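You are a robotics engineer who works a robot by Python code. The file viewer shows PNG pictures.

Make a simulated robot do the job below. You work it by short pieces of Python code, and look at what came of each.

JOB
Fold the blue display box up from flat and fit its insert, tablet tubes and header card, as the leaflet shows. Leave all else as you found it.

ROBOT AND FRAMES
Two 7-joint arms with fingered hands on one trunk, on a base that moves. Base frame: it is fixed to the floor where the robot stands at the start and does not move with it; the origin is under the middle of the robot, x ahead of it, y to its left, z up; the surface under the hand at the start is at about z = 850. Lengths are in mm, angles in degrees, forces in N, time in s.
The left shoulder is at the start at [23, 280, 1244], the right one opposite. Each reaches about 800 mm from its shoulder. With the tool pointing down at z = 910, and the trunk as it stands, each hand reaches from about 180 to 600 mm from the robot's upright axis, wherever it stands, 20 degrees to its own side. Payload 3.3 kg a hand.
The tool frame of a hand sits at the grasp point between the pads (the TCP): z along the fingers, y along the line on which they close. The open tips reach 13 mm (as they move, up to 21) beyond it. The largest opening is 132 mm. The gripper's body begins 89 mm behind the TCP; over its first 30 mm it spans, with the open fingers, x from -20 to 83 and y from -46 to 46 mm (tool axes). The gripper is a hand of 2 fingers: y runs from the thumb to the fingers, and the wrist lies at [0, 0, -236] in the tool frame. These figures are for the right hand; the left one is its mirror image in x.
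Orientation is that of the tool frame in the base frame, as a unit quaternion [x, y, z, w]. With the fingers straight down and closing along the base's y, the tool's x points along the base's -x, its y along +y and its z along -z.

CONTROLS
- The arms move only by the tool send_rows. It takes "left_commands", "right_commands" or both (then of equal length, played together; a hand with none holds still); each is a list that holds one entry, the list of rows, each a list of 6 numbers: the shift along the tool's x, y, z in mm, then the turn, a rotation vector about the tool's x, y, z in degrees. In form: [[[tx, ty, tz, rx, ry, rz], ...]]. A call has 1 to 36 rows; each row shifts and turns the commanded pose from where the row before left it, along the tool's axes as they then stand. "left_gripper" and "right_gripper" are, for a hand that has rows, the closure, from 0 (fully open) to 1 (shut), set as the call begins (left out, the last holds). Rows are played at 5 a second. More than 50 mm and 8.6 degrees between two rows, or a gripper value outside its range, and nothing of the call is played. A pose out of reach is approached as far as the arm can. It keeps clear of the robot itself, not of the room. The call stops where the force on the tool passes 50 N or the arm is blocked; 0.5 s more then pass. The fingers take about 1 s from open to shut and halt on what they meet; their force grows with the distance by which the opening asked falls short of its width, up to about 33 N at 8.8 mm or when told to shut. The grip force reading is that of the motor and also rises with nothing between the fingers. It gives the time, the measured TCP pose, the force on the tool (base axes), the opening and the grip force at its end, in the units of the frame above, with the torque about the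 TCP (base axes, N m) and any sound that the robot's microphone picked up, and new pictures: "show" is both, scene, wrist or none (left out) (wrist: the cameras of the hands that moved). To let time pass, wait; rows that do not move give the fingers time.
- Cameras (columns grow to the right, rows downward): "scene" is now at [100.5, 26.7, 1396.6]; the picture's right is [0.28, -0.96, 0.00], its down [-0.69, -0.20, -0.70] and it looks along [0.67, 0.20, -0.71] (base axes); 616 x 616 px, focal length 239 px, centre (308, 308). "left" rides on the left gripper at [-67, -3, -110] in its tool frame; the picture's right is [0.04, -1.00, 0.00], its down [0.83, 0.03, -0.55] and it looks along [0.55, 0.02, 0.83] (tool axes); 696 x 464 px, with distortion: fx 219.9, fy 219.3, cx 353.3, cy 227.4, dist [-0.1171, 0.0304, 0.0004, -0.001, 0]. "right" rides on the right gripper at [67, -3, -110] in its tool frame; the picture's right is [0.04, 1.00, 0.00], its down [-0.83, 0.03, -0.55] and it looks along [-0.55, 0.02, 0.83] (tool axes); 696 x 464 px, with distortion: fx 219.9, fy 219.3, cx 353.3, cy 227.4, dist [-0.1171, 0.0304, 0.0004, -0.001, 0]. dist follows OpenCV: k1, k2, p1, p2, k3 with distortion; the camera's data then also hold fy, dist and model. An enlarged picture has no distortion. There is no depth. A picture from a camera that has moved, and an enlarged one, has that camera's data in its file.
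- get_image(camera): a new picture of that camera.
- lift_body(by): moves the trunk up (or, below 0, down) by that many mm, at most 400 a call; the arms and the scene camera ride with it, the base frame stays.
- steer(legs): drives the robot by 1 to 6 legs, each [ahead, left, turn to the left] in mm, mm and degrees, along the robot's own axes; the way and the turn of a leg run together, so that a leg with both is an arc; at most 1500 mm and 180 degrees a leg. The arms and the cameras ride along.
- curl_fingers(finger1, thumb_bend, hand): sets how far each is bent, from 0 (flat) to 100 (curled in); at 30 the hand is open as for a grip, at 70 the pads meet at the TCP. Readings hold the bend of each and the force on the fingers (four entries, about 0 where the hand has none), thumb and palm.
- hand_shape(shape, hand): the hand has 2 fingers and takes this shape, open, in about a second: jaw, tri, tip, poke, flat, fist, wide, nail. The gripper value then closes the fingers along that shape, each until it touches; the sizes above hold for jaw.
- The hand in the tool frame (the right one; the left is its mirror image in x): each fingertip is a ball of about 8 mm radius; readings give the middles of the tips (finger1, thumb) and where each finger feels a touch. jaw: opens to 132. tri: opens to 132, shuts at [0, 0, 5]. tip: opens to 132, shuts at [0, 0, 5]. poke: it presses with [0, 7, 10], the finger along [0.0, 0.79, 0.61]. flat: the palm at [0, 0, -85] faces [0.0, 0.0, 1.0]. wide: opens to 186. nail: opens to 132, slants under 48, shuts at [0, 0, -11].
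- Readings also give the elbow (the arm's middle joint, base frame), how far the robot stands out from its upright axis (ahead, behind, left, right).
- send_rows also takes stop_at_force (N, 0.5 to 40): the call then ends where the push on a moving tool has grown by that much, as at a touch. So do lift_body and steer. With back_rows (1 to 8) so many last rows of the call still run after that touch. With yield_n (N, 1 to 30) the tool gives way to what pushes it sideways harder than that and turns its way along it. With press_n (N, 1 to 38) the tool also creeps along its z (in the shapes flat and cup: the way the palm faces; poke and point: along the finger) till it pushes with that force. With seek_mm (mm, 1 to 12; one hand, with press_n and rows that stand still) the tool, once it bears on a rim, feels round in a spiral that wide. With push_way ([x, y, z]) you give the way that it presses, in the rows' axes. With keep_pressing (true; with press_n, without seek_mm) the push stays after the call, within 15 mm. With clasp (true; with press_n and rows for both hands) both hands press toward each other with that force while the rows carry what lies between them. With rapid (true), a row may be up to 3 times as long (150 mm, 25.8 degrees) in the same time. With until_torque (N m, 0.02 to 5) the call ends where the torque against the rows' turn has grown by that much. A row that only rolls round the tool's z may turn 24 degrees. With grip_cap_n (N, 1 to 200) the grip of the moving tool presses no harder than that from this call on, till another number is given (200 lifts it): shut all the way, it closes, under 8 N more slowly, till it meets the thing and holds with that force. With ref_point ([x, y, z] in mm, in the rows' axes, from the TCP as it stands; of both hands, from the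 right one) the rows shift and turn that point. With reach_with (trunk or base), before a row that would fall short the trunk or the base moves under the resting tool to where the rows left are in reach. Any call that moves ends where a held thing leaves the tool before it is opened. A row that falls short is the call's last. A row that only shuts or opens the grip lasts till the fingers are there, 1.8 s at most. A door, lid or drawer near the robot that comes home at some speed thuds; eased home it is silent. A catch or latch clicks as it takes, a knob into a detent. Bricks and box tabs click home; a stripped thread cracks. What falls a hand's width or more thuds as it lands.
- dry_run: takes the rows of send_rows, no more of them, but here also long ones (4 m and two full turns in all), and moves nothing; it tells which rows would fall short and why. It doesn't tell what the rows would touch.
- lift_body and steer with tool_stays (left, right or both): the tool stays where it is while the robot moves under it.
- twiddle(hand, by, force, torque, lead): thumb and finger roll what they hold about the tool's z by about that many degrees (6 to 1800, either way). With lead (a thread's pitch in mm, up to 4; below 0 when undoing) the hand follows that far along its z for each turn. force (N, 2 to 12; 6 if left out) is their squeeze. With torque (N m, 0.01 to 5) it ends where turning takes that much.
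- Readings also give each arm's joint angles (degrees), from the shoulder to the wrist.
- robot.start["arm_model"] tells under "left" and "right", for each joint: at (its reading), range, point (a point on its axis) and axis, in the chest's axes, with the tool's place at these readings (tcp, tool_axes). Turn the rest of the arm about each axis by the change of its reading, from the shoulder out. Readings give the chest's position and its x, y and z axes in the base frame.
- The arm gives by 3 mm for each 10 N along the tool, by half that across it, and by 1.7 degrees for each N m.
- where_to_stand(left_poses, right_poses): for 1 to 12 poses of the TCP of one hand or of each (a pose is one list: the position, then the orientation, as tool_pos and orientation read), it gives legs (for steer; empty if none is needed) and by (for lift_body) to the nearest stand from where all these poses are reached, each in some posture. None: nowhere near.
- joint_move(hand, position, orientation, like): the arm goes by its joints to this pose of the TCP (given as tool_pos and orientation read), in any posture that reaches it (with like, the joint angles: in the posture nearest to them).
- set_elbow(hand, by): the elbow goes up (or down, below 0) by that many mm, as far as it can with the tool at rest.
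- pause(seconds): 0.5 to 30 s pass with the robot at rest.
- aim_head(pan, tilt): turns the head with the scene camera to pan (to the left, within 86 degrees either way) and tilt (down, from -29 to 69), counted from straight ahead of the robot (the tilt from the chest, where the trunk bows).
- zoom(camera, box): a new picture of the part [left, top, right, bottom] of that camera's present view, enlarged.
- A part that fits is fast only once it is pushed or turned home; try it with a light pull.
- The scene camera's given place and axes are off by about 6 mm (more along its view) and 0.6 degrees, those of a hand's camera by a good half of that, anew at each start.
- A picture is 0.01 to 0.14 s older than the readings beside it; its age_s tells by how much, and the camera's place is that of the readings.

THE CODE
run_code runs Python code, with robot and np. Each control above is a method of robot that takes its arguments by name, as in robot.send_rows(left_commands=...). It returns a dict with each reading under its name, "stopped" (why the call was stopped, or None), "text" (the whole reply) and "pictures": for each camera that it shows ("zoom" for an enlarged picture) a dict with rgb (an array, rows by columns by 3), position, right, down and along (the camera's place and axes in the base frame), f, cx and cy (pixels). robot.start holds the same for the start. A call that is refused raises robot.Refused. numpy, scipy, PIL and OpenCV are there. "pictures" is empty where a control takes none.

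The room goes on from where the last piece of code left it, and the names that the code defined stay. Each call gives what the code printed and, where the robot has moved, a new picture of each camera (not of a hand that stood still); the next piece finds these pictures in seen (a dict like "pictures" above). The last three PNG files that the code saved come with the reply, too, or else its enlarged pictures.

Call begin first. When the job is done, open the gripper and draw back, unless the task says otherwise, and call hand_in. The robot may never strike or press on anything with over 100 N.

Request:
begin()

```text
The code runs in /workdir/runs/start0.
t: 0.0
left_tool_pos: [328.5, 395.5, 1136.6]
left_orientation: [0.0, 1.0, -0.001, 0.0]
left_force: [0.9, 0.4, -0.4]
left_wrist_torque: [-0.03, 0.0, 0.0]
left_grip_width: 131.9
left_finger_force: 0.0
left_shape: jaw
left_bend: [30.0, 30.0]
left_finger forces: [0.0, 0.0, 0.1, 0.0, 0.1, 0.1]
left_fingertips: [[0.3, 74.3, 5.5], [-0.5, -75.9, 4.7]]
left_joint angles: [-13.1, 144.8, 18.7, 112.5, -60.0, 45.4, -128.0]
left_elbow: [108.6, 441.2, 1472.7]
right_tool_pos: [283.7, 0.6, 1175.0]
right_orientation: [-0.001, 1.0, -0.002, 0.0]
right_force: [0.6, -0.3, 0.3]
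right_wrist_torque: [-0.01, 0.01, 0.02]
right_grip_width: 131.9
right_finger_force: 0.1
right_shape: jaw
right_bend: [30.0, 30.0]
right_finger forces: [0.1, 0.0, 0.1, 0.0, 0.1, 0.1]
right_fingertips: [[0.2, 73.5, 4.9], [-0.5, -74.1, 4.8]]
right_joint angles: [138.9, -8.9, -91.9, 85.1, -83.7, 47.9, 96.0]
right_elbow: [214.8, -204.5, 1454.7]
trunk travel left (down, up): [-525.0, 236.0]
robot x, y, heading: [-1.2, 3.7, 0.1]
stands out: [419.0, 280.0, 517.0, 337.0]
chest position: [7.0, 1.4, 1242.3]
chest axes: [[0.9998, 0.0, -0.0175], [0.0, 1.0, -0.0018], [0.0175, 0.0018, 0.9998]]
head pan, tilt: [16.4, 45.4]
at 0 s; pictures: scene, right, left
```

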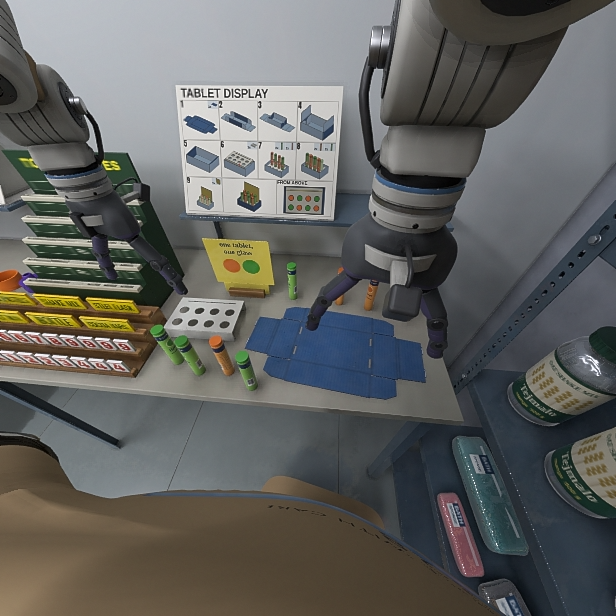

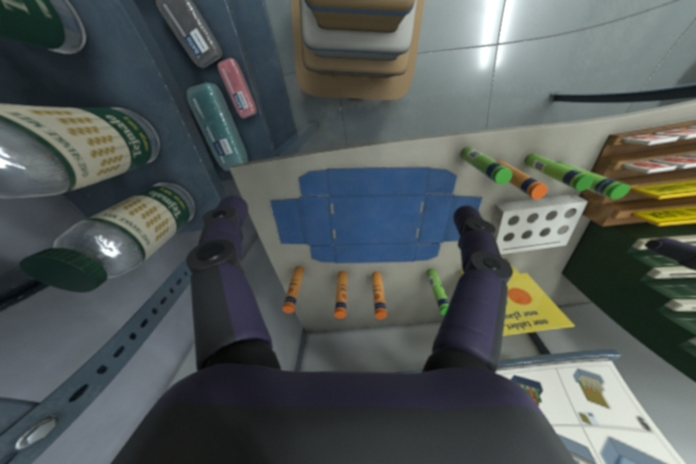

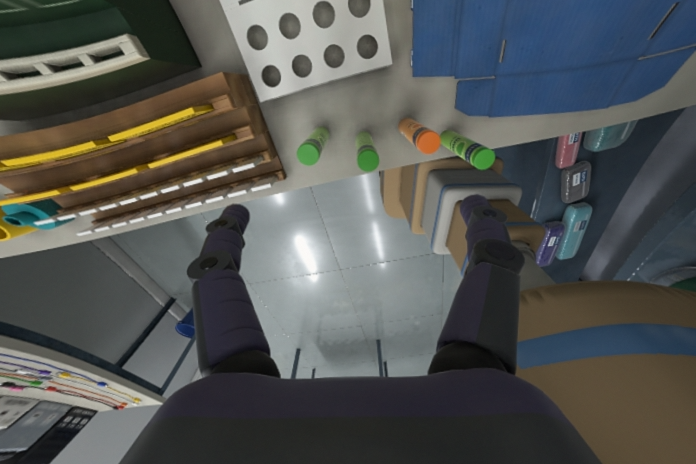

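```python
from PIL import Image
import numpy as np
def save(p,name):
    Image.fromarray(p['rgb'] if isinstance(p,dict) else p).save(name)
r=robot.zoom(camera='scene',box=[170,75,350,230])
print(r['text'])
save(r['pictures']['zoom'],'z1.png')
r=robot.zoom(camera='scene',box=[175,95,262,182])
save(r['pictures']['zoom'],'z2.png')
r=robot.zoom(camera='scene',box=[255,95,342,182])
save(r['pictures']['zoom'],'z3.png')
print(robot.start.keys())
print(robot.start['arm_model'])
```

```text
3.42 times; it has an f, cx and cy of its own
dict_keys(['stopped', 'text', 't', 'left_tool_pos', 'left_orientation', 'left_force', 'left_wrist_torque', 'left_grip_width', 'left_finger_force', 'left_shape', 'left_bend', 'left_finger forces', 'left_fingertips', 'left_joint angles', 'left_elbow', 'right_tool_pos', 'right_orientation', 'right_force', 'right_wrist_torque', 'right_grip_width', 'right_finger_force', 'right_shape', 'right_bend', 'right_finger forces', 'right_fingertips', 'right_joint angles', 'right_elbow', 'trunk travel left (down, up)', 'robot x, y, heading', 'stands out', 'chest position', 'chest axes', 'head pan, tilt', 'pictures', 'arm_model'])
{'left': {'at': [-13.08, 144.85, 18.66, 112.54, -59.99, 45.45, -128.02], 'range': [[-66.0, 170.0], [-23.0, 147.0], [-147.0, 147.0], [2.0, 144.0], [-84.0, 84.0], [-115.0, 115.0], [-172.0, 172.0]], 'point': [[16.5, 211.9, 1.3], [16.4, 278.0, 1.4], [32.4, 328.1, 71.1], [97.0, 437.8, 232.8], [274.8, 358.6, 186.8], [315.5, 389.8, 138.0], [316.6, 389.9, 83.0]], 'axis': [[0.0, -1.0, -0.0018], [0.9747, 0.0004, -0.2236], [-0.1828, -0.5743, -0.7979], [0.1898, 0.7757, -0.6018], [-0.5386, -0.4302, -0.7244], [-0.6159, 0.7878, -0.0099], [-0.0195, -0.0026, 0.9998]], 'slides': [False, False, False, False, False, False, False], 'tcp': [320.1, 390.4, -98.3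], 'tool_axes': [[-0.9998, -0.0001, -0.0195], [-0.0001, 1.0, 0.0026], [0.0195, 0.0026, -0.9998]]}, 'right': {'at': [138.87, -8.9, -91.85, 85.07, -83.71, 47.91, 95.95], 'range': [[-66.0, 170.0], [-23.0, 147.0], [-147.0, 147.0], [2.0, 144.0], [-84.0, 84.0], [-115.0, 115.0], [-172.0, 172.0]], 'point': [[16.5, -216.4, 0.5], [16.5, -282.5, 0.4], [73.1, -269.1, 65.6], [202.9, -209.8, 213.9], [217.2, -10.5, 221.1], [270.4, -4.9, 174.7], [271.5, -4.7, 119.7]], 'axis': [[0.0, -1.0, -0.0018], [0.7551, 0.0012, -0.6557], [0.6478, 0.1534, 0.7462], [-0.7579, 0.0308, 0.6516], [0.652, 0.0679, 0.7552], [-0.1039, 0.9946, 0.0003], [0.0196, 0.0024, -0.9998]], 'slides': [False, False, False, False, False, False, False], 'tcp': [275.0, -4.3, -61.6], 'tool_axes': [[-0.9998, -0.0002, -0.0196], [-0.0003, 1.0, 0.0024], [0.0196, 0.0024, -0.9998]]}}
at 0 s; pictures: z1.png, z2.png, z3.png
```

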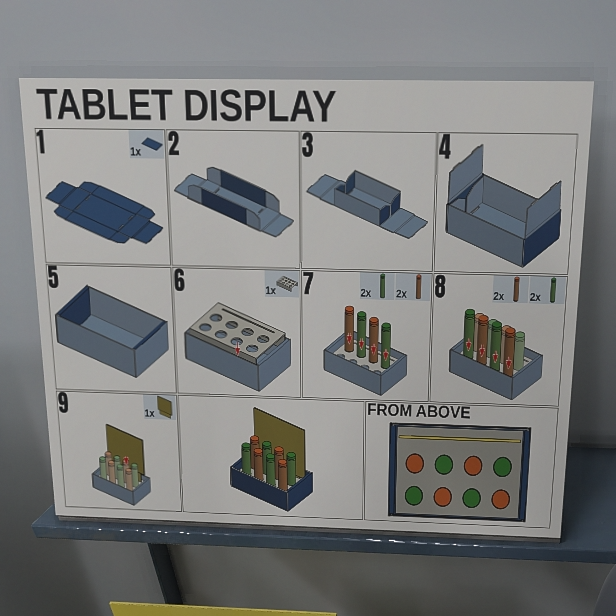

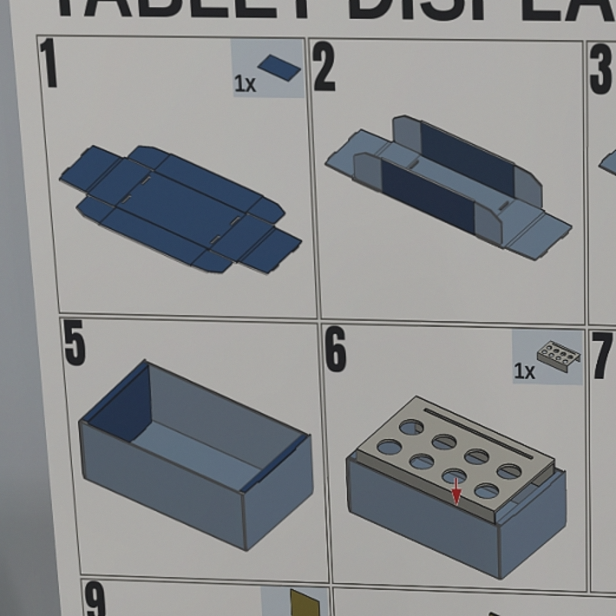

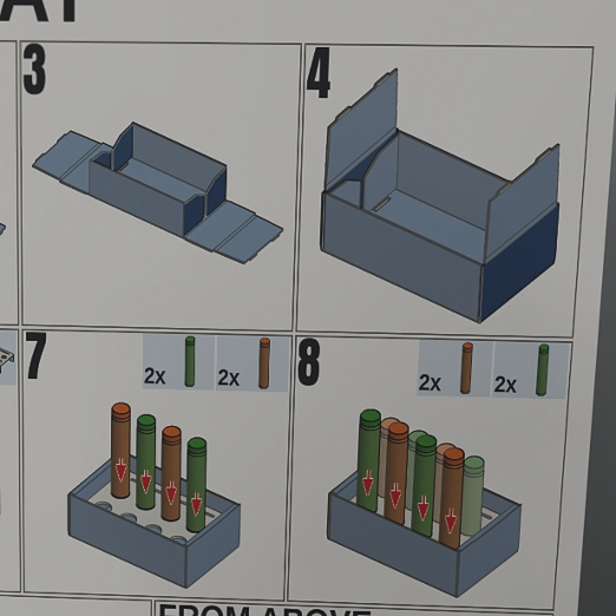

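```python
r=robot.zoom(camera='scene',box=[225,170,335,225])
save(r['pictures']['zoom'],'z1.png')
r=robot.zoom(camera='scene',box=[235,245,445,425])
save(r['pictures']['zoom'],'z2.png')
r=robot.zoom(camera='scene',box=[135,230,305,400])
save(r['pictures']['zoom'],'z3.png')
print({k:v for k,v in r['pictures']['zoom'].items() if k!='rgb'})
for c in robot.start['pictures']:
    print(c,{k:v for k,v in robot.start['pictures'][c].items() if k!='rgb'})
```

```text
{'position': array([ 100.5,   26.7, 1396.6]), 'right': array([ 2.821e-01, -9.594e-01,  9.000e-04]), 'down': array([-0.6854, -0.2023, -0.6995]), 'along': array([ 0.6713,  0.1967, -0.7147]), 'f': 866.8, 'cx': 626.9, 'cy': 282.6, 'age_s': 0.031}
scene {'position': array([ 100.5,   26.7, 1396.6]), 'right': array([ 2.821e-01, -9.594e-01,  9.000e-04]), 'down': array([-0.6854, -0.2023, -0.6995]), 'along': array([ 0.6713,  0.1967, -0.7147]), 'f': 239.2, 'cx': 308.0, 'cy': 308.0, 'age_s': 0.031}
right {'position': array([ 217.7,   -2.6, 1285.2]), 'right': array([-4.040e-02,  9.992e-01, -7.000e-04]), 'down': array([0.8326, 0.034 , 0.5528]), 'along': array([ 0.5523,  0.0217, -0.8334]), 'f': 219.9, 'cx': 353.3, 'cy': 227.4, 'fy': 219.3, 'dist': array([-0.1171,  0.0304,  0.0004, -0.001 ,  0.    ]), 'model': 'radial', 'age_s': 0.047}
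left {'position': array([ 394.4,  393.1, 1247.2]), 'right': array([-0.0412, -0.9992,  0.0012]), 'down': array([-0.8321,  0.035 ,  0.5534]), 'along': array([-0.553 ,  0.0217, -0.8328]), 'f': 219.9, 'cx': 353.3, 'cy': 227.4, 'fy': 219.3, 'dist': array([-0.1171,  0.0304,  0.0004, -0.001 ,  0.    ]), 'model': 'radial', 'age_s': 0.051}
at 0 s; pictures: z1.png, z2.png, z3.png
```

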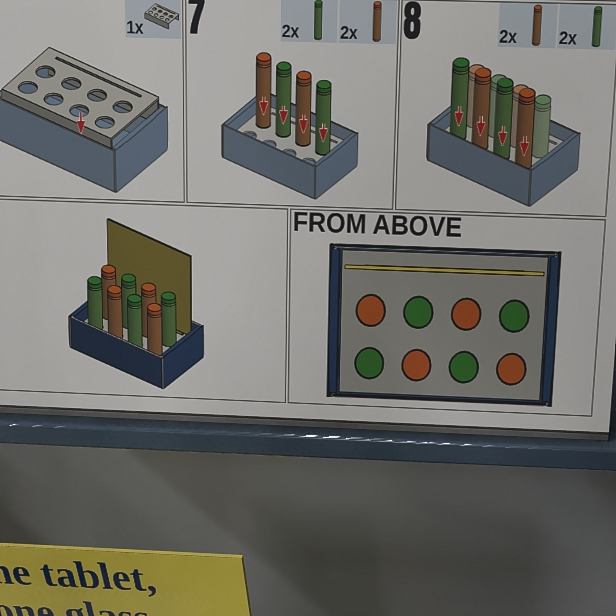

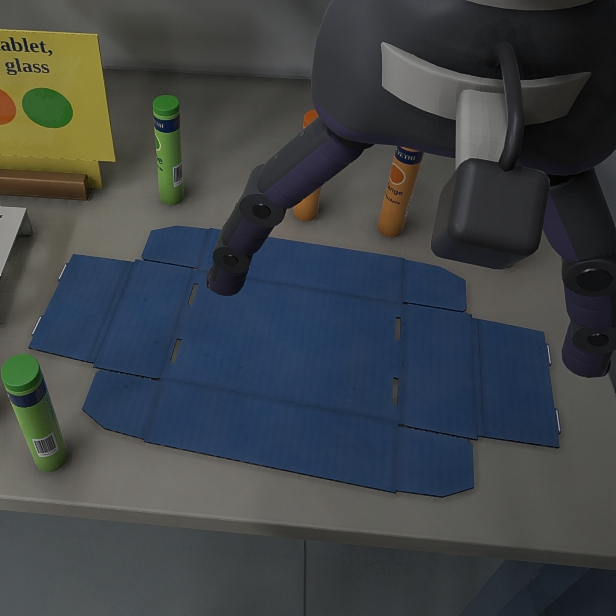

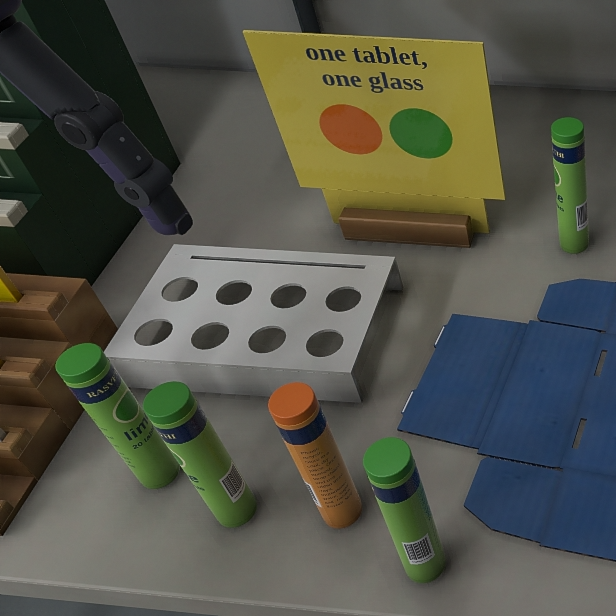

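```python
import cv2, time
from scipy.spatial.transform import Rotation as Rot
np.set_printoptions(precision=1,suppress=True,linewidth=160)
def ray(p,u,v):
    if 'dist' in p and p['dist'] is not None and np.any(p['dist']):
        K=np.array([[p['f'],0,p['cx']],[0,p.get('fy',p['f']),p['cy']],[0,0,1.]])
        xy=cv2.undistortPointsIter(np.array([[[u,v]]],float),K,np.array(p['dist'],float),None,None,(cv2.TERM_CRITERIA_COUNT,50,0))[0,0]
    else:
        xy=np.array([(u-p['cx'])/p['f'],(v-p['cy'])/p.get('fy',p['f'])])
    d=np.array(p['right'])*xy[0]+np.array(p['down'])*xy[1]+np.array(p['along'])
    return np.array(p['position'],float),d/np.linalg.norm(d)
def onz(p,u,v,z=850):
    o,d=ray(p,u,v); return o+d*(z-o[2])/d[2]
def proj(p,P):
    P=np.atleast_2d(P)-np.array(p['position'])
    c=np.stack([P@np.array(p['right']),P@np.array(p['down']),P@np.array(p['along'])],1)
    x=c[:,0]/c[:,2];y=c[:,1]/c[:,2]
    if 'dist' in p and p['dist'] is not None:
        k1,k2,p1,p2,k3=p['dist'];r2=x*x+y*y;f=1+k1*r2+k2*r2*r2+k3*r2**3
        x,y=x*f+2*p1*x*y+p2*(r2+2*x*x),y*f+p1*(r2+2*y*y)+2*p2*x*y
    return np.stack([x*p['f']+p['cx'],y*p.get('fy',p['f'])+p['cy']],1).squeeze()
def tri(obs):
    A=np.zeros((3,3));b=np.zeros(3);rs=[]
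    for p,u,v in obs:
        o,d=ray(p,u,v);M=np.eye(3)-np.outer(d,d);A+=M;b+=M@o;rs.append((o,M))
    X=np.linalg.solve(A,b)
    return X,[round(float(np.linalg.norm(M@(X-o))),1) for o,M in rs]
def zoom(cam,box,name=None):
    p=robot.zoom(camera=cam,box=[int(b) for b in box])['pictures']['zoom']
    if name: save(p,name)
    return p
def ortho(p,xr,yr,z=850,s=2.0,name=None,grid=50):
    # top view: rows = x decreasing, cols = y decreasing
    xs=np.arange(xr[1],xr[0],-1/s);ys=np.arange(yr[1],yr[0],-1/s)
    X,Y=np.meshgrid(xs,ys,indexing='ij')
    uv=proj(p,np.stack([X.ravel(),Y.ravel(),np.full(X.size,z)],1)).reshape(X.shape+(2,)).astype(np.float32)
    im=cv2.remap(p['rgb'],uv[...,0],uv[...,1],cv2.INTER_CUBIC)
    im=np.ascontiguousarray(im)
    if grid:
        for x in range(int(np.ceil(xr[0]/grid)*grid),int(xr[1]),grid):
            r_=int((xr[1]-x)*s);cv2.line(im,(0,r_),(12,r_),(255,255,0),1);cv2.putText(im,str(x),(14,r_+4),0,0.4,(255,255,0),1)
            for y in range(int(np.ceil(yr[0]/grid)*grid),int(yr[1]),grid):
                cv2.drawMarker(im,(int((yr[1]-y)*s),r_),(255,255,0),cv2.MARKER_CROSS,5,1)
        for y in range(int(np.ceil(yr[0]/grid)*grid),int(yr[1]),grid):
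            c_=int((yr[1]-y)*s);cv2.line(im,(c_,0),(c_,12),(255,255,0),1);cv2.putText(im,str(y),(c_-10,24),0,0.4,(255,255,0),1)
    if name: save(im,name)
    return im
ps=zoom('scene',[130,230,470,430])
ortho(ps,(180,700),(-250,550),s=1.5,name='o1.png')
pr=zoom('right',[220,120,620,360],'z1.png')
ortho(pr,(180,700),(-250,550),s=1.5,name='o2.png')
```

```text
at 0 s; pictures: o1.png, z1.png, o2.png
```

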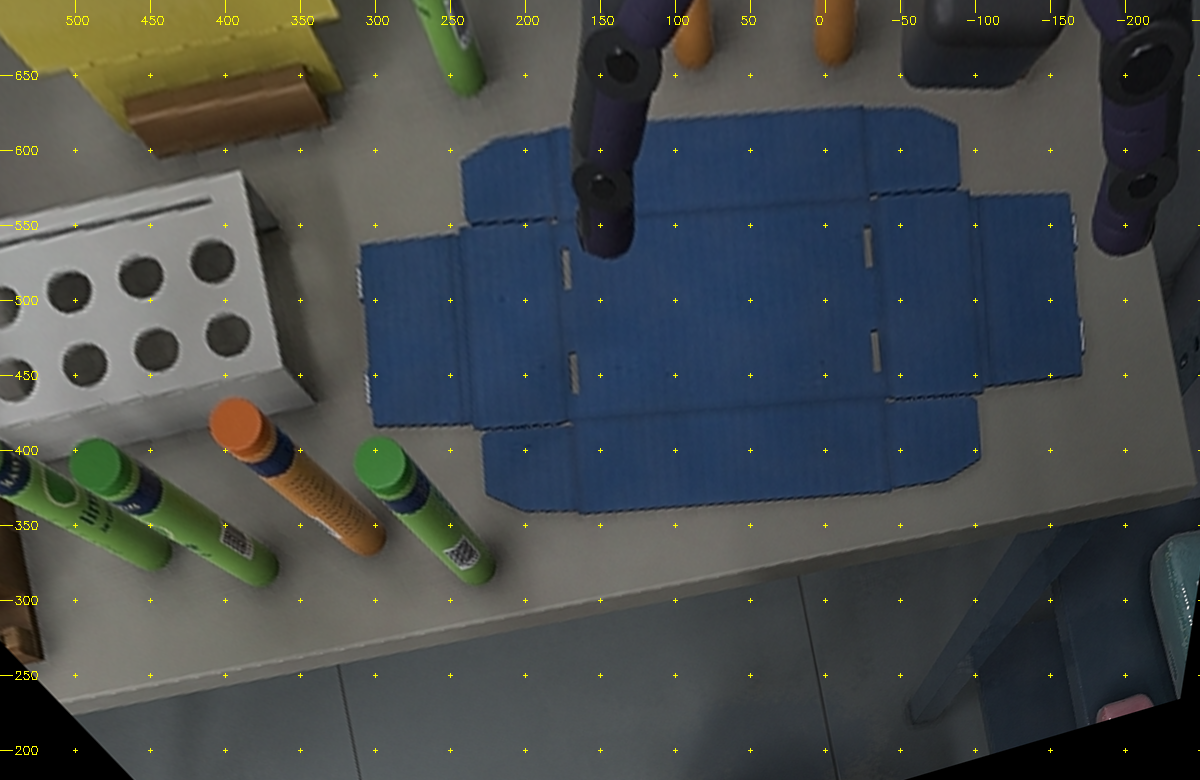

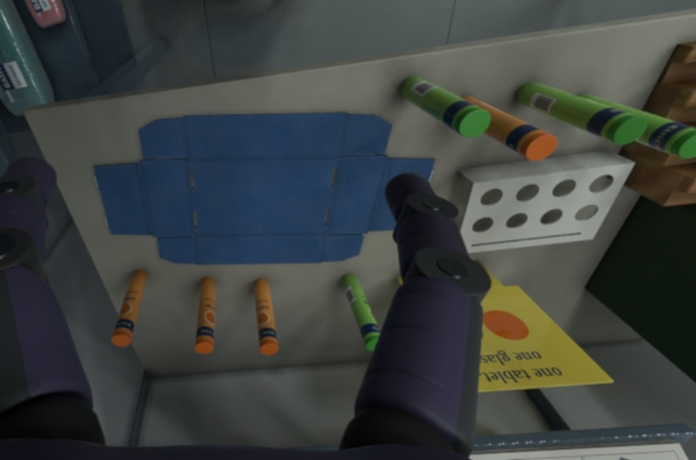

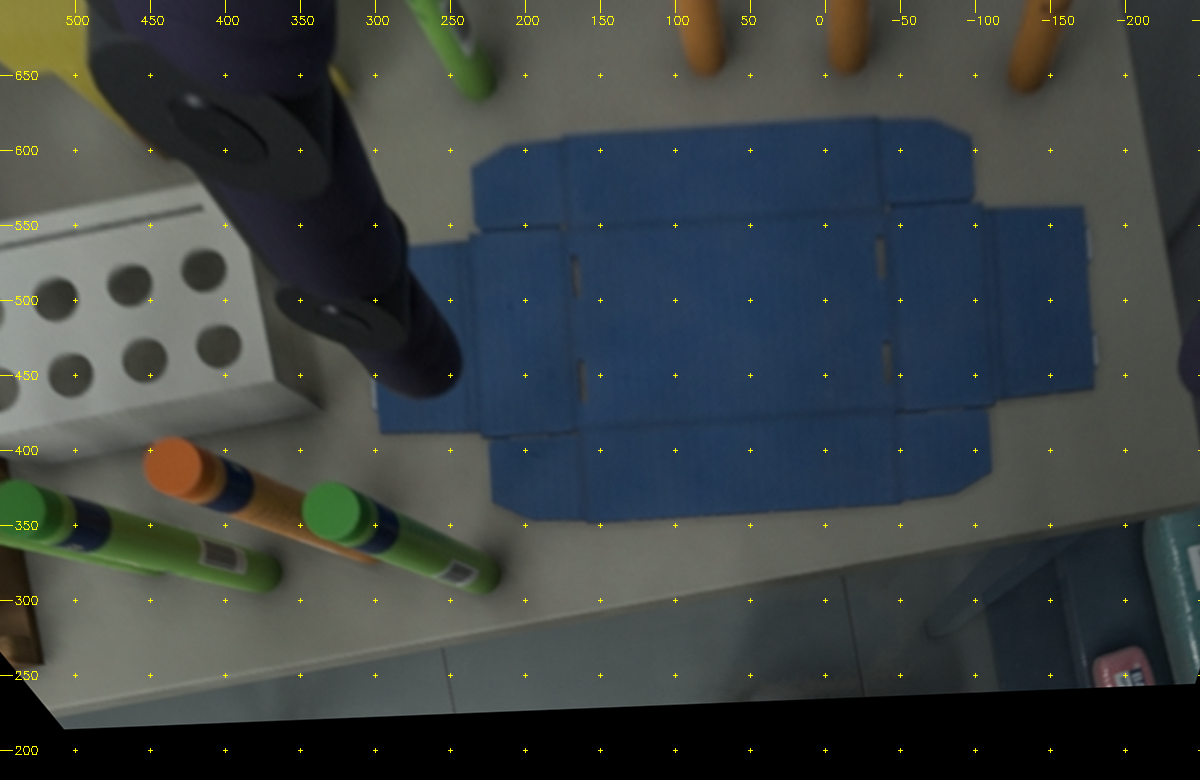

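```python
S=dict(robot.start)
def upd(r):
    for k,v in r.items():
        if k not in('pictures',): S[k]=v
    return r
def P(h): return np.array(S[h+'_tool_pos'],float)
def R(h): return Rot.from_quat(S[h+'_orientation']).as_matrix()
def brief(r=None,hs=('left','right')):
    if r is not None and r.get('stopped'): print('STOPPED:',r['stopped'])
    if r is not None:
        for l in r['text'].split('\n'):
            k=l.split(':')[0]
            if k not in robot.start and not k.startswith('stopped'): print('  >',l)
    for h in hs:
        print(h,'t',S['t'],'p',P(h),'z',np.round(R(h)[:,2],2).tolist(),'y',np.round(R(h)[:,1],2).tolist(),'F',S[h+'_force'],'w',S[h+'_grip_width'],'gf',S[h+'_finger_force'],'ff',S[h+'_finger forces'])
r=upd(robot.aim_head(pan=-45,tilt=35)); save(r['pictures']['scene'],'a1.png')
r=upd(robot.aim_head(pan=60,tilt=35)); save(r['pictures']['scene'],'a2.png')
r=upd(robot.aim_head(pan=8,tilt=50)); save(r['pictures']['scene'],'a3.png')
print(r['text'])
```

```text
t: 5.5
left_tool_pos: [328.7, 395.3, 1136.4]
left_orientation: [0.0, 1.0, -0.001, -0.001]
left_force: [0.5, 0.0, 0.1]
left_wrist_torque: [0.01, -0.03, 0.01]
left_grip_width: 131.9
left_finger_force: 0.0
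left_shape: jaw
left_bend: [30.0, 30.0]
left_finger forces: [0.0, 0.0, 0.0, 0.0, 0.0, 0.0]
left_fingertips: [[0.3, 74.3, 5.5], [-0.5, -75.9, 4.7]]
left_joint angles: [-13.2, 144.9, 18.7, 112.5, -59.9, 45.5, -128.0]
left_elbow: [111.1, 442.5, 1473.8]
right_tool_pos: [283.6, 0.5, 1175.0]
right_orientation: [-0.001, 1.0, -0.002, -0.001]
right_force: [1.1, 0.2, 0.3]
right_wrist_torque: [0.01, 0.01, 0.01]
right_grip_width: 131.9
right_finger_force: 0.0
right_shape: jaw
right_bend: [30.0, 30.0]
right_finger forces: [0.0, 0.0, 0.1, 0.0, 0.0, 0.1]
right_fingertips: [[0.2, 73.5, 4.9], [-0.5, -74.1, 4.8]]
right_joint angles: [138.9, -9.0, -91.9, 85.0, -83.8, 48.0, 95.9]
right_elbow: [214.8, -204.5, 1454.7]
trunk travel left (down, up): [-525.0, 236.0]
robot x, y, heading: [-1.2, 3.7, 0.1]
stands out: [420.0, 280.0, 517.0, 337.0]
chest position: [7.0, 1.5, 1242.3]
chest axes: [[0.9998, 0.0, -0.0175], [0.0, 1.0, -0.0018], [0.0175, 0.0018, 0.9998]]
head pan, tilt: [8.1, 50.0]
at 6 s; pictures: scene, a1.png, a2.png, a3.png
```

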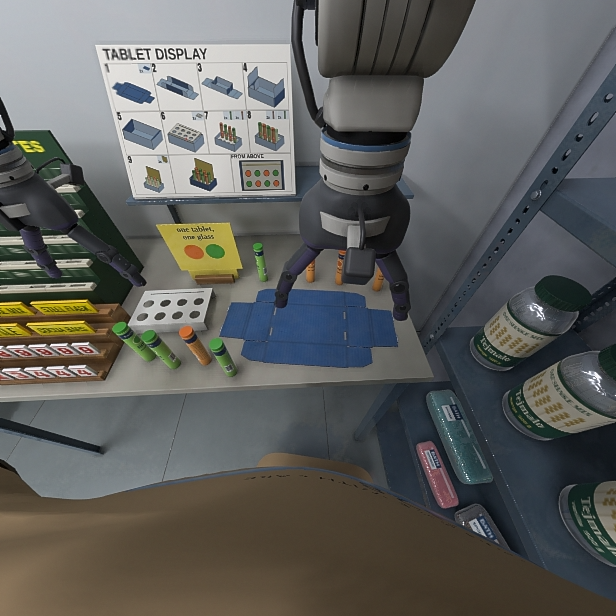

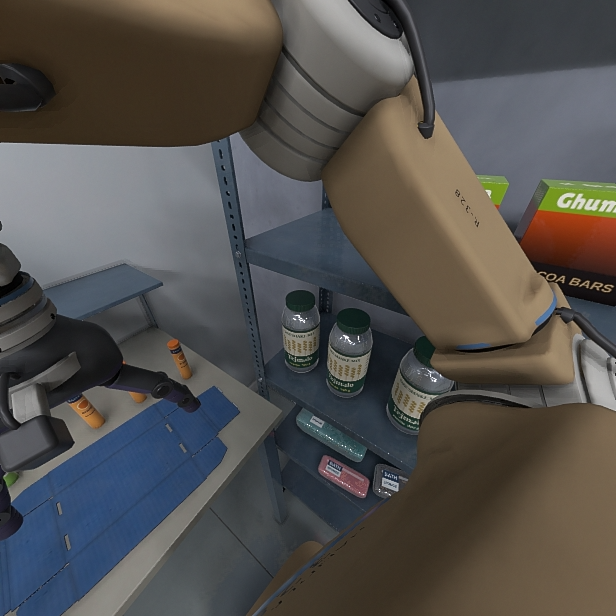

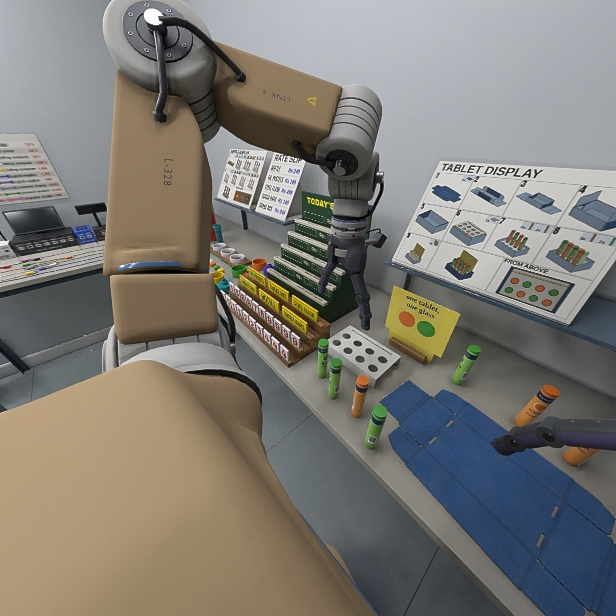

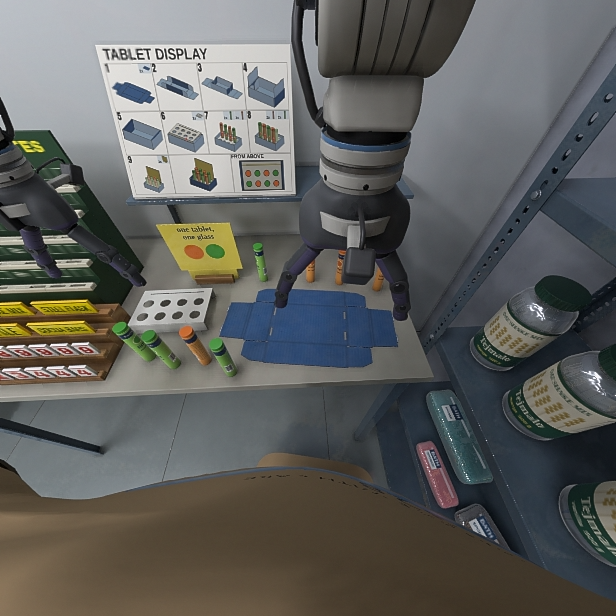

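```python
pa=zoom('right',[260,0,460,134],'z1.png')
pb=zoom('left',[370,130,570,264],'z2.png')
pc=robot.get_image(camera='scene')['pictures']['scene']
pd=robot.get_image(camera='right')['pictures']['right']
im=np.zeros((1232,1232+1392,3),np.uint8)
im[:,:1232]=cv2.resize(pc['rgb'],None,fx=2,fy=2,interpolation=cv2.INTER_CUBIC)
im[:928,1232:]=cv2.resize(pd['rgb'],None,fx=2,fy=2,interpolation=cv2.INTER_CUBIC)
save(im,'z3.png')
print(robot.get_image(camera='right').keys())
```

```text
dict_keys(['stopped', 'text', 'taken', 'pictures'])
at 6 s; pictures: z1.png, z2.png
```

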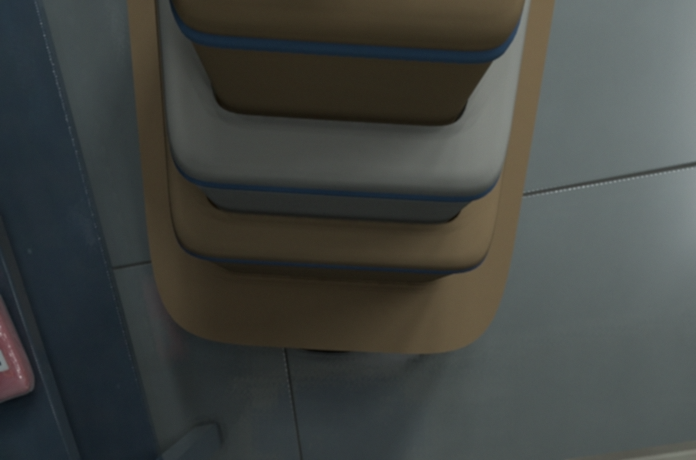

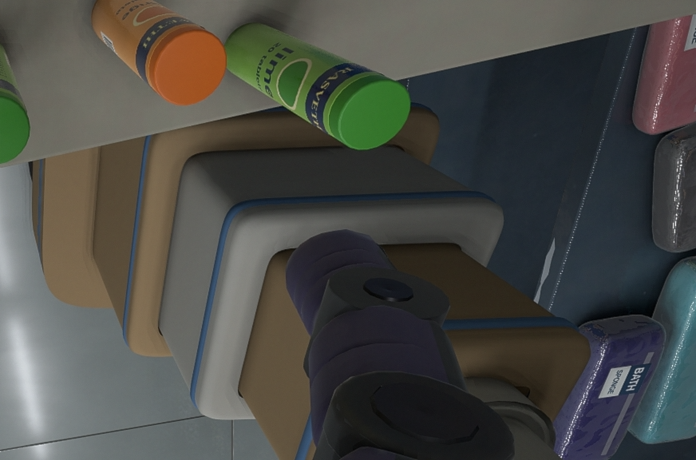

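```python
print('grey L',tri([(pa,490,192),(pb,232,205)]))
print('grey R',tri([(pa,185,180),(pb,492,197)]))
print('tan low L',tri([(pa,480,268),(pb,155,125)]))
print('tan up R',tri([(pa,185,35),(pb,578,322)]))
im=cv2.resize(pc['rgb'],None,fx=2,fy=2,interpolation=cv2.INTER_CUBIC); save(im,'z1.png')
im=cv2.resize(pd['rgb'],None,fx=2,fy=2,interpolation=cv2.INTER_CUBIC); save(im,'z2.png')
```

```text
grey L (array([126.9, 125.8, 629.5]), [1.7, 1.7])
grey R (array([ 130.8, -114.7,  642.9]), [2.2, 2.2])
tan low L (array([161.9, 160.8, 464. ]), [5.9, 5.9])
tan up R (array([ 96.7, -81.1, 810.7]), [0.6, 0.6])
at 6 s; pictures: z1.png, z2.png
```

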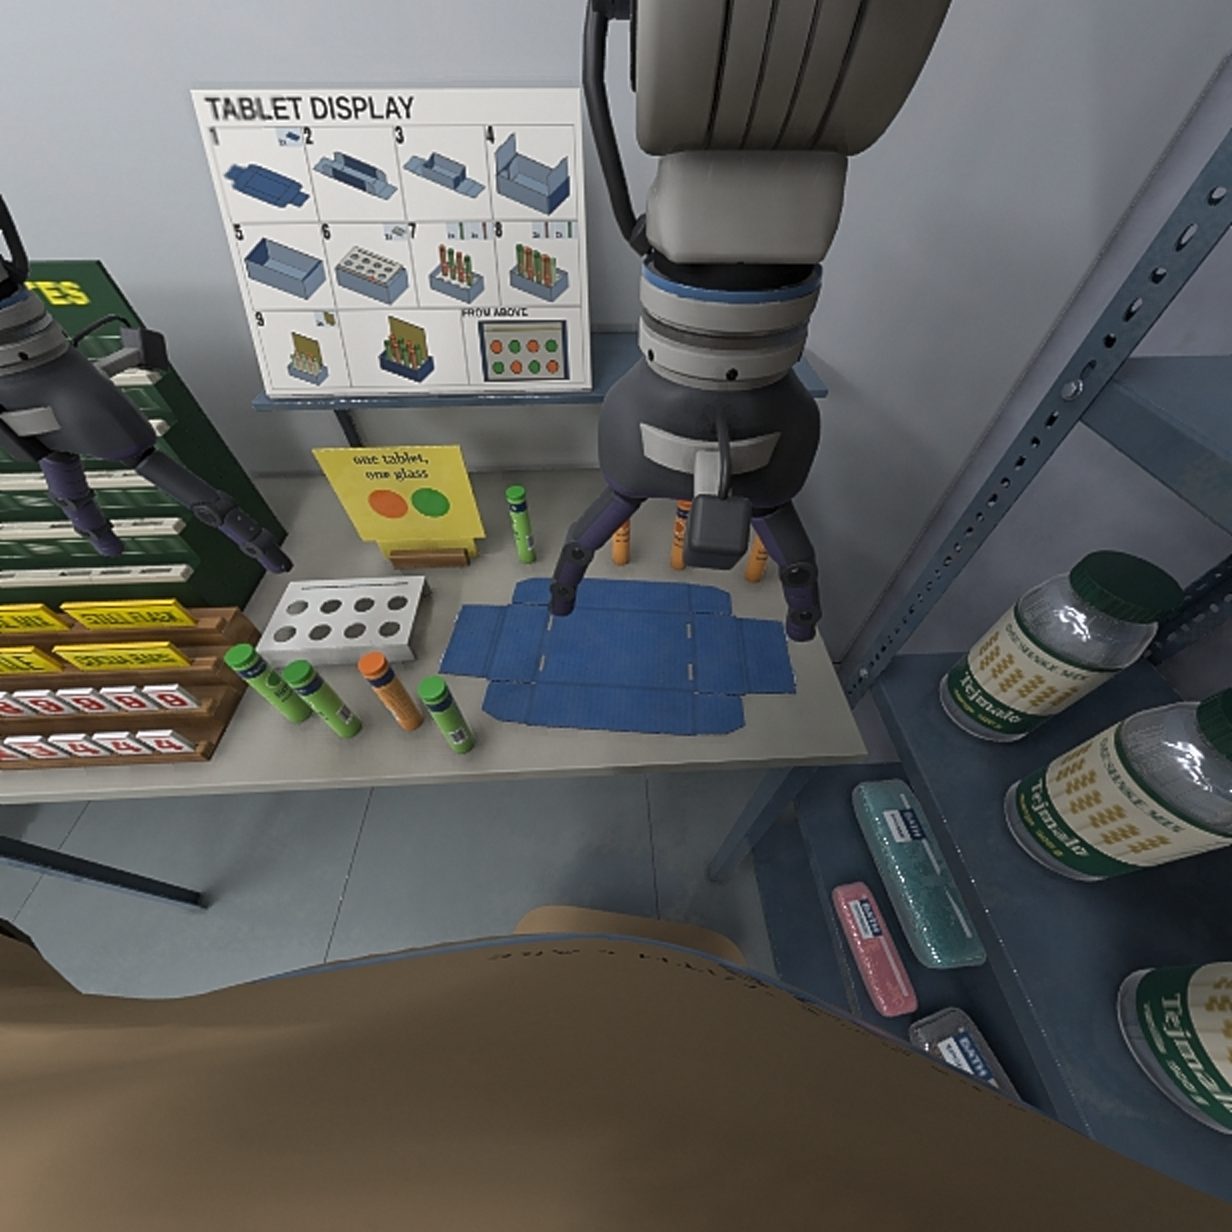

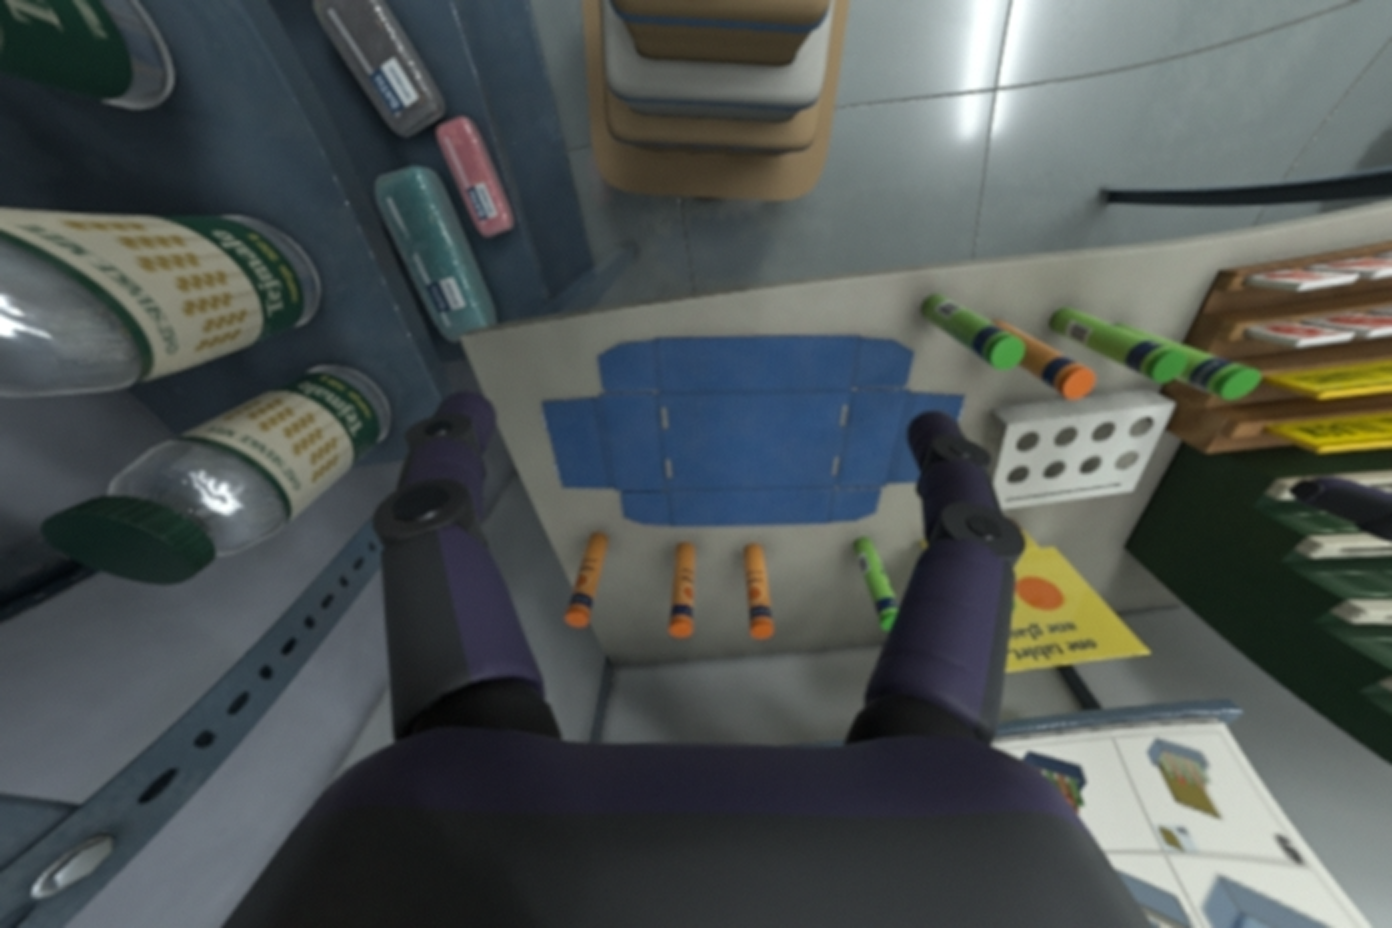

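```python
def T2(a,b): return tri([(pc,a[0]/2,a[1]/2),(pd,b[0]/2,b[1]/2)])
print('bolt',T2((1071,388),(72,865)))
print('bottle cap',T2((1125,580),(110,545)))
print('ledge left',T2((254,403),(1240,712)))
print('leaflet bottom left',T2((270,393),(1222,724)))
print('table corner',T2((867,755),(462,336)))
print('card top left',T2((313,449),(1150,655)))
print('green back top',T2((516,492),(890,622)))
print('green fr top',T2((433,688),(1007,351)))
print('orange fr top',T2((373,664),(1077,381)))
print('green2 fr top',T2((298,672),(1168,364)))
print('green3 fr top',T2((240,656),(1240,381)))
print('insert corner',T2((424,577),(1006,507)))
print('teal',T2((950,965),(400,168)))
print('rack foot',T2((715,880),(635,250)))
print('table back corner',onz(pd,610/2,660/2), onz(pc,600/2,470/2),onz(pc,280/2,480/2))
print('shelf edge',onz(pc,1080/2,420/2,1210),onz(pc,1232/2,555/2,1210))
```

```text
bolt (array([ 457.5, -243.3, 1240.3]), [3.8, 3.8])
bottle cap (array([ 392.1, -321.2, 1136. ]), [2.9, 2.9])
ledge left (array([ 628. ,  553.3, 1097.3]), [2.2, 2.2])
leaflet bottom left (array([ 635.7,  530.8, 1106.9]), [1.1, 1.1])
table corner (array([ 349.1, -223.2,  901.3]), [0.3, 0.3])
card top left (array([ 593.9,  472.6, 1059.8]), [2.0, 2.0])
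green back top (array([682.8, 249.6, 952.8]), [0.6, 0.6])
green fr top (array([312.1, 220.2, 993.1]), [1.1, 1.1])
orange fr top (array([332.9, 293.3, 988.6]), [0.9, 0.9])
green2 fr top (array([312.5, 361. , 990.9]), [0.4, 0.4])
green3 fr top (array([322.7, 430.5, 991. ]), [0.2, 0.2])
insert corner (array([477.2, 306.4, 967.6]), [0.4, 0.4])
teal (array([ 207.7, -399.5,  646.2]), [2.6, 2.6])
rack foot (array([ 400.2, -196.9,   11.2]), [5.4, 5.4])
table back corner [ 956.  -147.1  850. ] [912.6 160.6 850. ] [791.5 764.8 850. ]
shelf edge [ 485.6 -281.4 1210. ] [ 338.9 -294.3 1210. ]
at 6 s; pictures: none, as the robot has not moved
```

```python
AM=robot.start['arm_model']
def fk_chest(h,q):
    m=AM[h];Rr=np.eye(3);t=np.zeros(3);pts=[];axs=[]
    for i in range(7):
        a=np.array(m['axis'][i]);a/=np.linalg.norm(a);p=np.array(m['point'][i])
        pts.append(Rr@p+t);axs.append(Rr@a)
        Ri=Rot.from_rotvec(a*np.radians(q[i]-m['at'][i])).as_matrix()
        t=Rr@(p-Ri@p)+t;Rr=Rr@Ri
    return Rr@np.array(m['tcp'])+t,Rr@np.array(m['tool_axes']).T,np.array(pts),np.array(axs)
def chest():
    return np.array(S['chest position']),np.array(S['chest axes']).T
def fk(h,q,ch=None):
    c,C=ch or chest();p,Rr,pts,axs=fk_chest(h,q)
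    return C@p+c,C@Rr,pts@C.T+c,axs@C.T
for h in('left','right'):
    p,Rr,pts,axs=fk(h,S[h+'_joint angles']);print(h,p,P(h));print(np.round(Rr,3).tolist());print(pts,S[h+'_elbow'])
    print(fk_chest(h,[0]*7)[:3])
def ik(h,p,Rt,q0,ch=None,it=100):
    q=np.array(q0,float);rg=np.array(AM[h]['range'])
    for k in range(it):
        pp,Rr,pts,axs=fk(h,q,ch)
        e=np.r_[(p-pp),200*Rot.from_matrix(Rt@Rr.T).as_rotvec()]
        if np.linalg.norm(e)<0.3:break
        J=np.vstack([np.cross(axs,pp-pts).T,200*axs.T])
        act=np.ones(7,bool)
        for _ in range(3):
            Ja=J*act
            dq=np.degrees(Ja.T@np.linalg.solve(Ja@Ja.T+100*np.eye(6),e))
            bad=((q<=rg[:,0]+2.01)&(dq<0))|((q>=rg[:,1]-2.01)&(dq>0))
            if not bad.any():break
            act&=~bad
        m=np.abs(dq).max()
        if m>15:dq*=15/m
        q=np.clip(q+dq,rg[:,0]+2,rg[:,1]-2)
    return q,np.linalg.norm(e)
def Rzy(z,y):
    z=np.array(z,float);z/=np.linalg.norm(z);y=np.array(y,float);y=y-z*(y@z);y/=np.linalg.norm(y)
    return np.stack([np.cross(y,z),y,z],1)
def quat(Rm): return Rot.from_matrix(Rm).as_quat().tolist()
def sols(h,p,Rt,ch=None,n=60,seed=0):
    rg=np.array(AM[h]['range']);rs=np.random.RandomState(seed);out=[]
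    for i in range(n):
        q,e=ik(h,np.array(p,float),Rt,rs.uniform(rg[:,0],rg[:,1]),ch,it=60)
        if e<1: out.append(q)
    return out
ch=(np.array([117,120,1242.]),np.eye(3))
for h,p,Rt in[('right',[490,0,870],Rzy([0,0,-1],[0,1,0])),('left',[490,100,870],Rzy([0,0,-1],[0,-1,0])),('right',[490,0,870],Rzy([0.5,0.3,-1],[0,1,0]))]:
    print(h,p)
    for q in sorted(sols(h,p,Rt,ch),key=lambda q:q[0]): print(q,fk(h,q,ch)[2][3])
```

```text
left [ 325.5  391.2 1137.4] [ 328.7  395.3 1136.4]
[[-1.0, 0.001, 0.001], [0.001, 1.0, -0.0], [-0.001, -0.0, -1.0]]
[[  23.5  213.4 1242.9]
 [  23.4  279.5 1242.9]
 [  40.8  329.7 1312.2]
 [ 108.6  439.5 1472.5]
 [ 285.4  360.2 1423.3]
 [ 325.3  391.2 1373.7]
 [ 325.4  391.2 1318.7]] [111.1, 442.5, 1473.8]
(array([  18.7,  279.5, -794.9]), array([[ 0.,  1.,  0.],
       [ 1., -0.,  0.],
       [ 0.,  0., -1.]]), array([[  16.5,  211.9,    1.3],
       [  16.4,  278. ,    1.4],
       [  16.7,  278.2,  -85.9],
       [  45.6,  278.5, -289.7],
       [  17.8,  278.9, -487.8],
       [  18. ,  279. , -558.5],
       [  18.1,  279.2, -613.6]]))
right [ 280.6   -3.1 1175.7] [ 283.6    0.5 1175. ]
[[-1.0, 0.0, 0.001], [0.0, 1.0, -0.002], [-0.001, -0.002, -1.0]]
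[[  23.5 -214.9 1242.9]
 [  23.5 -281.  1242.9]
 [  81.2 -267.3 1307.1]
 [ 213.4 -207.4 1453. ]
 [ 227.9   -8.1 1459.4]
 [ 280.3   -2.8 1412.1]
 [ 280.4   -2.8 1357.1]] [214.8, -204.5, 1454.7]
(array([  18.7, -281.2, -795.9]), array([[-0.,  1.,  0.],
       [ 1.,  0.,  0.],
       [ 0.,  0., -1.]]), array([[  16.5, -216.4,    0.5],
       [  16.5, -282.5,    0.4],
       [  16.8, -282.3,  -87. ],
       [  45.7, -282.1, -290.8],
       [  17.9, -281.7, -488.8],
       [  18.1, -281.6, -559.6],
       [  18.2, -281.6, -614.6]]))
right [490, 0, 870]
[ 83.5  10.  -96.5  85.6 -82.   -5.7  75.5] [ 423.1 -185.2 1207. ]
[ 83.6  10.  -96.6  85.6 -81.9  -5.6  75.6] [ 423.1 -185.2 1207.3]
[  92.8    8.  -111.7   89.1  -68.8    3.2   81.2] [ 425.7 -176.9 1247. ]
[  92.9    8.  -111.9   89.1  -68.7    3.3   81.2] [ 425.7 -176.7 1247.3]
[ 101.5    3.6 -126.5   92.1  -54.    10.4   88.1] [ 422.9 -158.1 1285.2]
left [490, 100, 870]
[  86.7  -19.8 -105.9   53.2  -76.1    6.4   74.2] [ 397.5  274.  1220.7]
[  89.   -20.1 -110.7   55.4  -72.4   10.8   77.4] [ 397.6  273.  1229.3]
[  93.1  -21.  -118.5   59.3  -65.2   17.3   83.4] [ 396.8  270.5 1244.6]
[  93.2  -21.  -118.7   59.5  -65.    17.5   83.6] [ 396.8  270.5 1245. ]
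[  93.4  -21.  -118.9   59.7  -64.7   17.7   83.8] [ 396.8  270.6 1245.6]
[  93.4  -21.  -118.9   59.7  -64.7   17.7   83.8] [ 396.8  270.6 1245.6]
right [490, 0, 870]
[ -3.  -13.3  -9.  121.9 -16.9 -93.6 -71.8] [147.7 -90.6 959.1]
[ -2.9 -13.3  -9.  121.9 -17.1 -93.6 -71.6] [147.8 -90.6 959.1]
[ -2.7 -11.  -12.3 122.1  -9.8 -93.5 -74.8] [ 148.6 -100.6  956.8]
[ -2.2 -21.    1.7 121.2 -39.6 -94.5 -62. ] [152.1 -58.5 969.5]
[ -2.2 -21.    1.7 121.2 -39.8 -94.5 -61.8] [152.1 -58.5 969.5]
[ -2.2 -21.    1.7 121.2 -39.9 -94.5 -61.7] [152.1 -58.5 969.5]
[ -2.2 -21.    1.7 121.2 -39.9 -94.5 -61.7] [152.2 -58.5 969.5]
[ -2.2 -21.    1.7 121.2 -39.9 -94.5 -61.6] [152.2 -58.5 969.5]
[ -0.6  -4.5 -21.9 122.   11.4 -93.5 -84. ] [ 157.4 -128.7  952.7]
[  6.    4.1 -36.7 121.   43.4 -94.7 -97.8] [ 187.6 -165.8  954.8]
[  6.8   4.8 -38.1 120.8  46.2 -94.9 -98.9] [ 191.2 -168.8  955.6]
[  7.1   5.  -38.6 120.8  47.  -95.  -99.1] [ 192.3 -169.9  955.8]
[  18.3   11.8  -55.   118.5   77.9  -98.5 -111. ] [ 240.9 -198.6  972.6]
[  18.5   11.8  -55.3  118.4   78.3  -98.6 -111.1] [ 241.6 -198.9  972.9]
[  20.3   12.6  -57.6  118.1   82.   -99.3 -112.3] [ 248.8 -202.3  976.4]
[ 53.3  28.8 -68.8 118.1 -81.9 -49.8  67.6] [ 355.  -279.4 1091.1]
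[ 54.   29.  -69.7 118.2 -81.3 -49.5  67.9] [ 356.2 -280.1 1093.4]
[ 67.3  30.6 -88.  119.3 -68.6 -45.6  72.1] [ 378.6 -286.3 1141.3]
[ 70.4  30.5 -92.4 119.6 -65.7 -44.7  73.2] [ 383.5 -285.6 1152.9]
[  82.7   27.9 -109.   120.4  -54.1  -41.8   77.8] [ 400.2 -274.8 1199.4]
[  87.3   25.9 -115.4  120.7  -49.4  -40.8   79.7] [ 405.8 -266.8 1217.9]
[  88.8   25.2 -117.5  120.8  -47.8  -40.4   80.4] [ 407.4 -263.7 1224.1]
[  95.    21.3 -126.4  121.1  -40.7  -39.1   83.4] [ 413.5 -247.  1250.5]
[  95.4   21.  -127.   121.2  -40.1  -39.    83.6] [ 413.9 -245.7 1252.3]
at 6 s; pictures: none, as the robot has not moved
```

```python
def rows_between(p0,R0,p1,R1,step=25,astep=6,n=None):
    rv=Rot.from_matrix(R0.T@R1).as_rotvec();ang=np.degrees(np.linalg.norm(rv))
    if n is None: n=int(max(1,np.ceil(np.linalg.norm(p1-p0)/step),np.ceil(ang/astep)))
    rows=[];Rk=R0
    for k in range(n):
        rows.append(np.r_[Rk.T@((p1-p0)/n),np.degrees(rv/n)].tolist())
        Rk=Rk@Rot.from_rotvec(rv/n).as_matrix()
    return rows
def path_rows(h,wps,step=25,astep=6,p0=None,R0=None):
    p0=P(h) if p0 is None else p0;R0=R(h) if R0 is None else R0;rows=[]
    for p1,R1 in wps:
        p1=p0 if p1 is None else np.array(p1,float);R1=R0 if R1 is None else R1
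        rows+=rows_between(p0,R0,p1,R1,step,astep);p0,R0=p1,R1
    return rows
def dry(h,wps):
    rows=path_rows(h,wps,step=400,astep=60)
    t=robot.dry_run(**{h+'_commands':[rows]})['text'];print(t)
def play(h,rows,grip=None,**kw):
    r=None
    for i in range(0,len(rows),36):
        a={h+'_commands':[rows[i:i+36]]}
        if grip is not None:a[h+'_gripper']=grip
        r=upd(robot.send_rows(**a,**kw))
        if r['stopped']:break
    return r
def go(h,p=None,Rm=None,step=25,astep=6,grip=None,q=False,**kw):
    r=play(h,path_rows(h,[(p,Rm)],step,astep),grip,**kw)
    if not q or r['stopped']:
        brief(r,[h]);print('   elbow',S[h+'_elbow'],'q',S[h+'_joint angles'])
    return r
DL=Rzy([0,0,-1],[0,-1,0]);DR=Rzy([0,0,-1],[0,1,0])
for p in ([280,250,1150],[300,230,1100]):
  print(p)
  for q in sorted(sols('left',p,DL,n=40),key=lambda q:q[0]): print(q,fk('left',q)[2][3])
dry('left',[([300,280,1136],None),(None,Rzy([0,0,-1],[1,0,0])),(None,DL)])
dry('left',[([300,280,1136],None),(None,Rzy([0,0,-1],[-1,0,0])),(None,DL)])
```

```text
[280, 250, 1150]
[-35.7 141.6  75.8 126.  -82.   45.   85.6] [ 175.3  438.7 1435.7]
[-24.5 145.   59.6 126.8 -67.7  47.   87. ] [ 144.5  426.5 1465. ]
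[-24.5 145.   59.6 126.8 -67.7  47.   87. ] [ 144.5  426.5 1465. ]
[-24.5 145.   59.6 126.8 -67.7  47.   87. ] [ 144.4  426.5 1465. ]
[-24.4 145.   59.5 126.8 -67.6  47.   87. ] [ 144.2  426.5 1465.1]
[-24.4 145.   59.5 126.8 -67.6  47.   87. ] [ 144.2  426.5 1465.1]
[-24.4 145.   59.5 126.8 -67.6  47.   87. ] [ 144.1  426.5 1465.2]
[ 144.3   38.4 -104.2  126.   -82.    45.    85.6] [ 175.3  438.7 1435.8]
[ 167.7   26.8 -139.8  127.7  -47.4   49.1   89.6] [ 105.5  394.5 1499.1]
[ 168.    26.5 -140.2  127.7  -46.8   49.2   89.7] [ 104.5  393.4 1499.9]
[300, 230, 1100]
[-49.1 144.5  79.9 125.8 -81.9  34.2  89.8] [ 220.4  425.9 1402.2]
[-45.6 145.   75.1 126.1 -77.7  34.8  90.2] [ 212.8  424.1 1412.8]
[-45.5 145.   74.9 126.1 -77.6  34.8  90.2] [ 212.5  424.1 1413.1]
[-45.5 145.   74.9 126.1 -77.5  34.8  90.2] [ 212.4  424.1 1413.1]
[-45.4 145.   74.9 126.1 -77.5  34.8  90.2] [ 212.3  424.1 1413.2]
[-45.4 145.   74.8 126.1 -77.5  34.8  90.2] [ 212.3  424.1 1413.3]
[ 131.1   35.5 -100.3  125.8  -81.7   34.2   89.9] [ 220.2  425.8 1402.6]
[ 131.2   35.5 -100.4  125.9  -81.6   34.2   89.9] [ 219.9  425.9 1402.8]
[ 160.4   19.4 -145.   127.8  -36.    39.2   95.1] [ 142.9  361.  1497.3]
left hand would fall short: row 3, 4, 5 (row 3: joint 2, 7 at its end (1 is at the shoulder); short by 2.0 mm and 17.0 degrees; another posture of the arm reaches the last pose; with reach_with the robot looks for a place from which the rows are in reach)
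left fingertips at the last pose, as now bent (base frame): [[298.0, 204.0, 1132.0], [298.0, 353.0, 1132.0]]
every row is in reach
left fingertips at the last pose, as now bent (base frame): [[298.0, 204.0, 1132.0], [298.0, 353.0, 1132.0]]
at 6 s; pictures: scene
```

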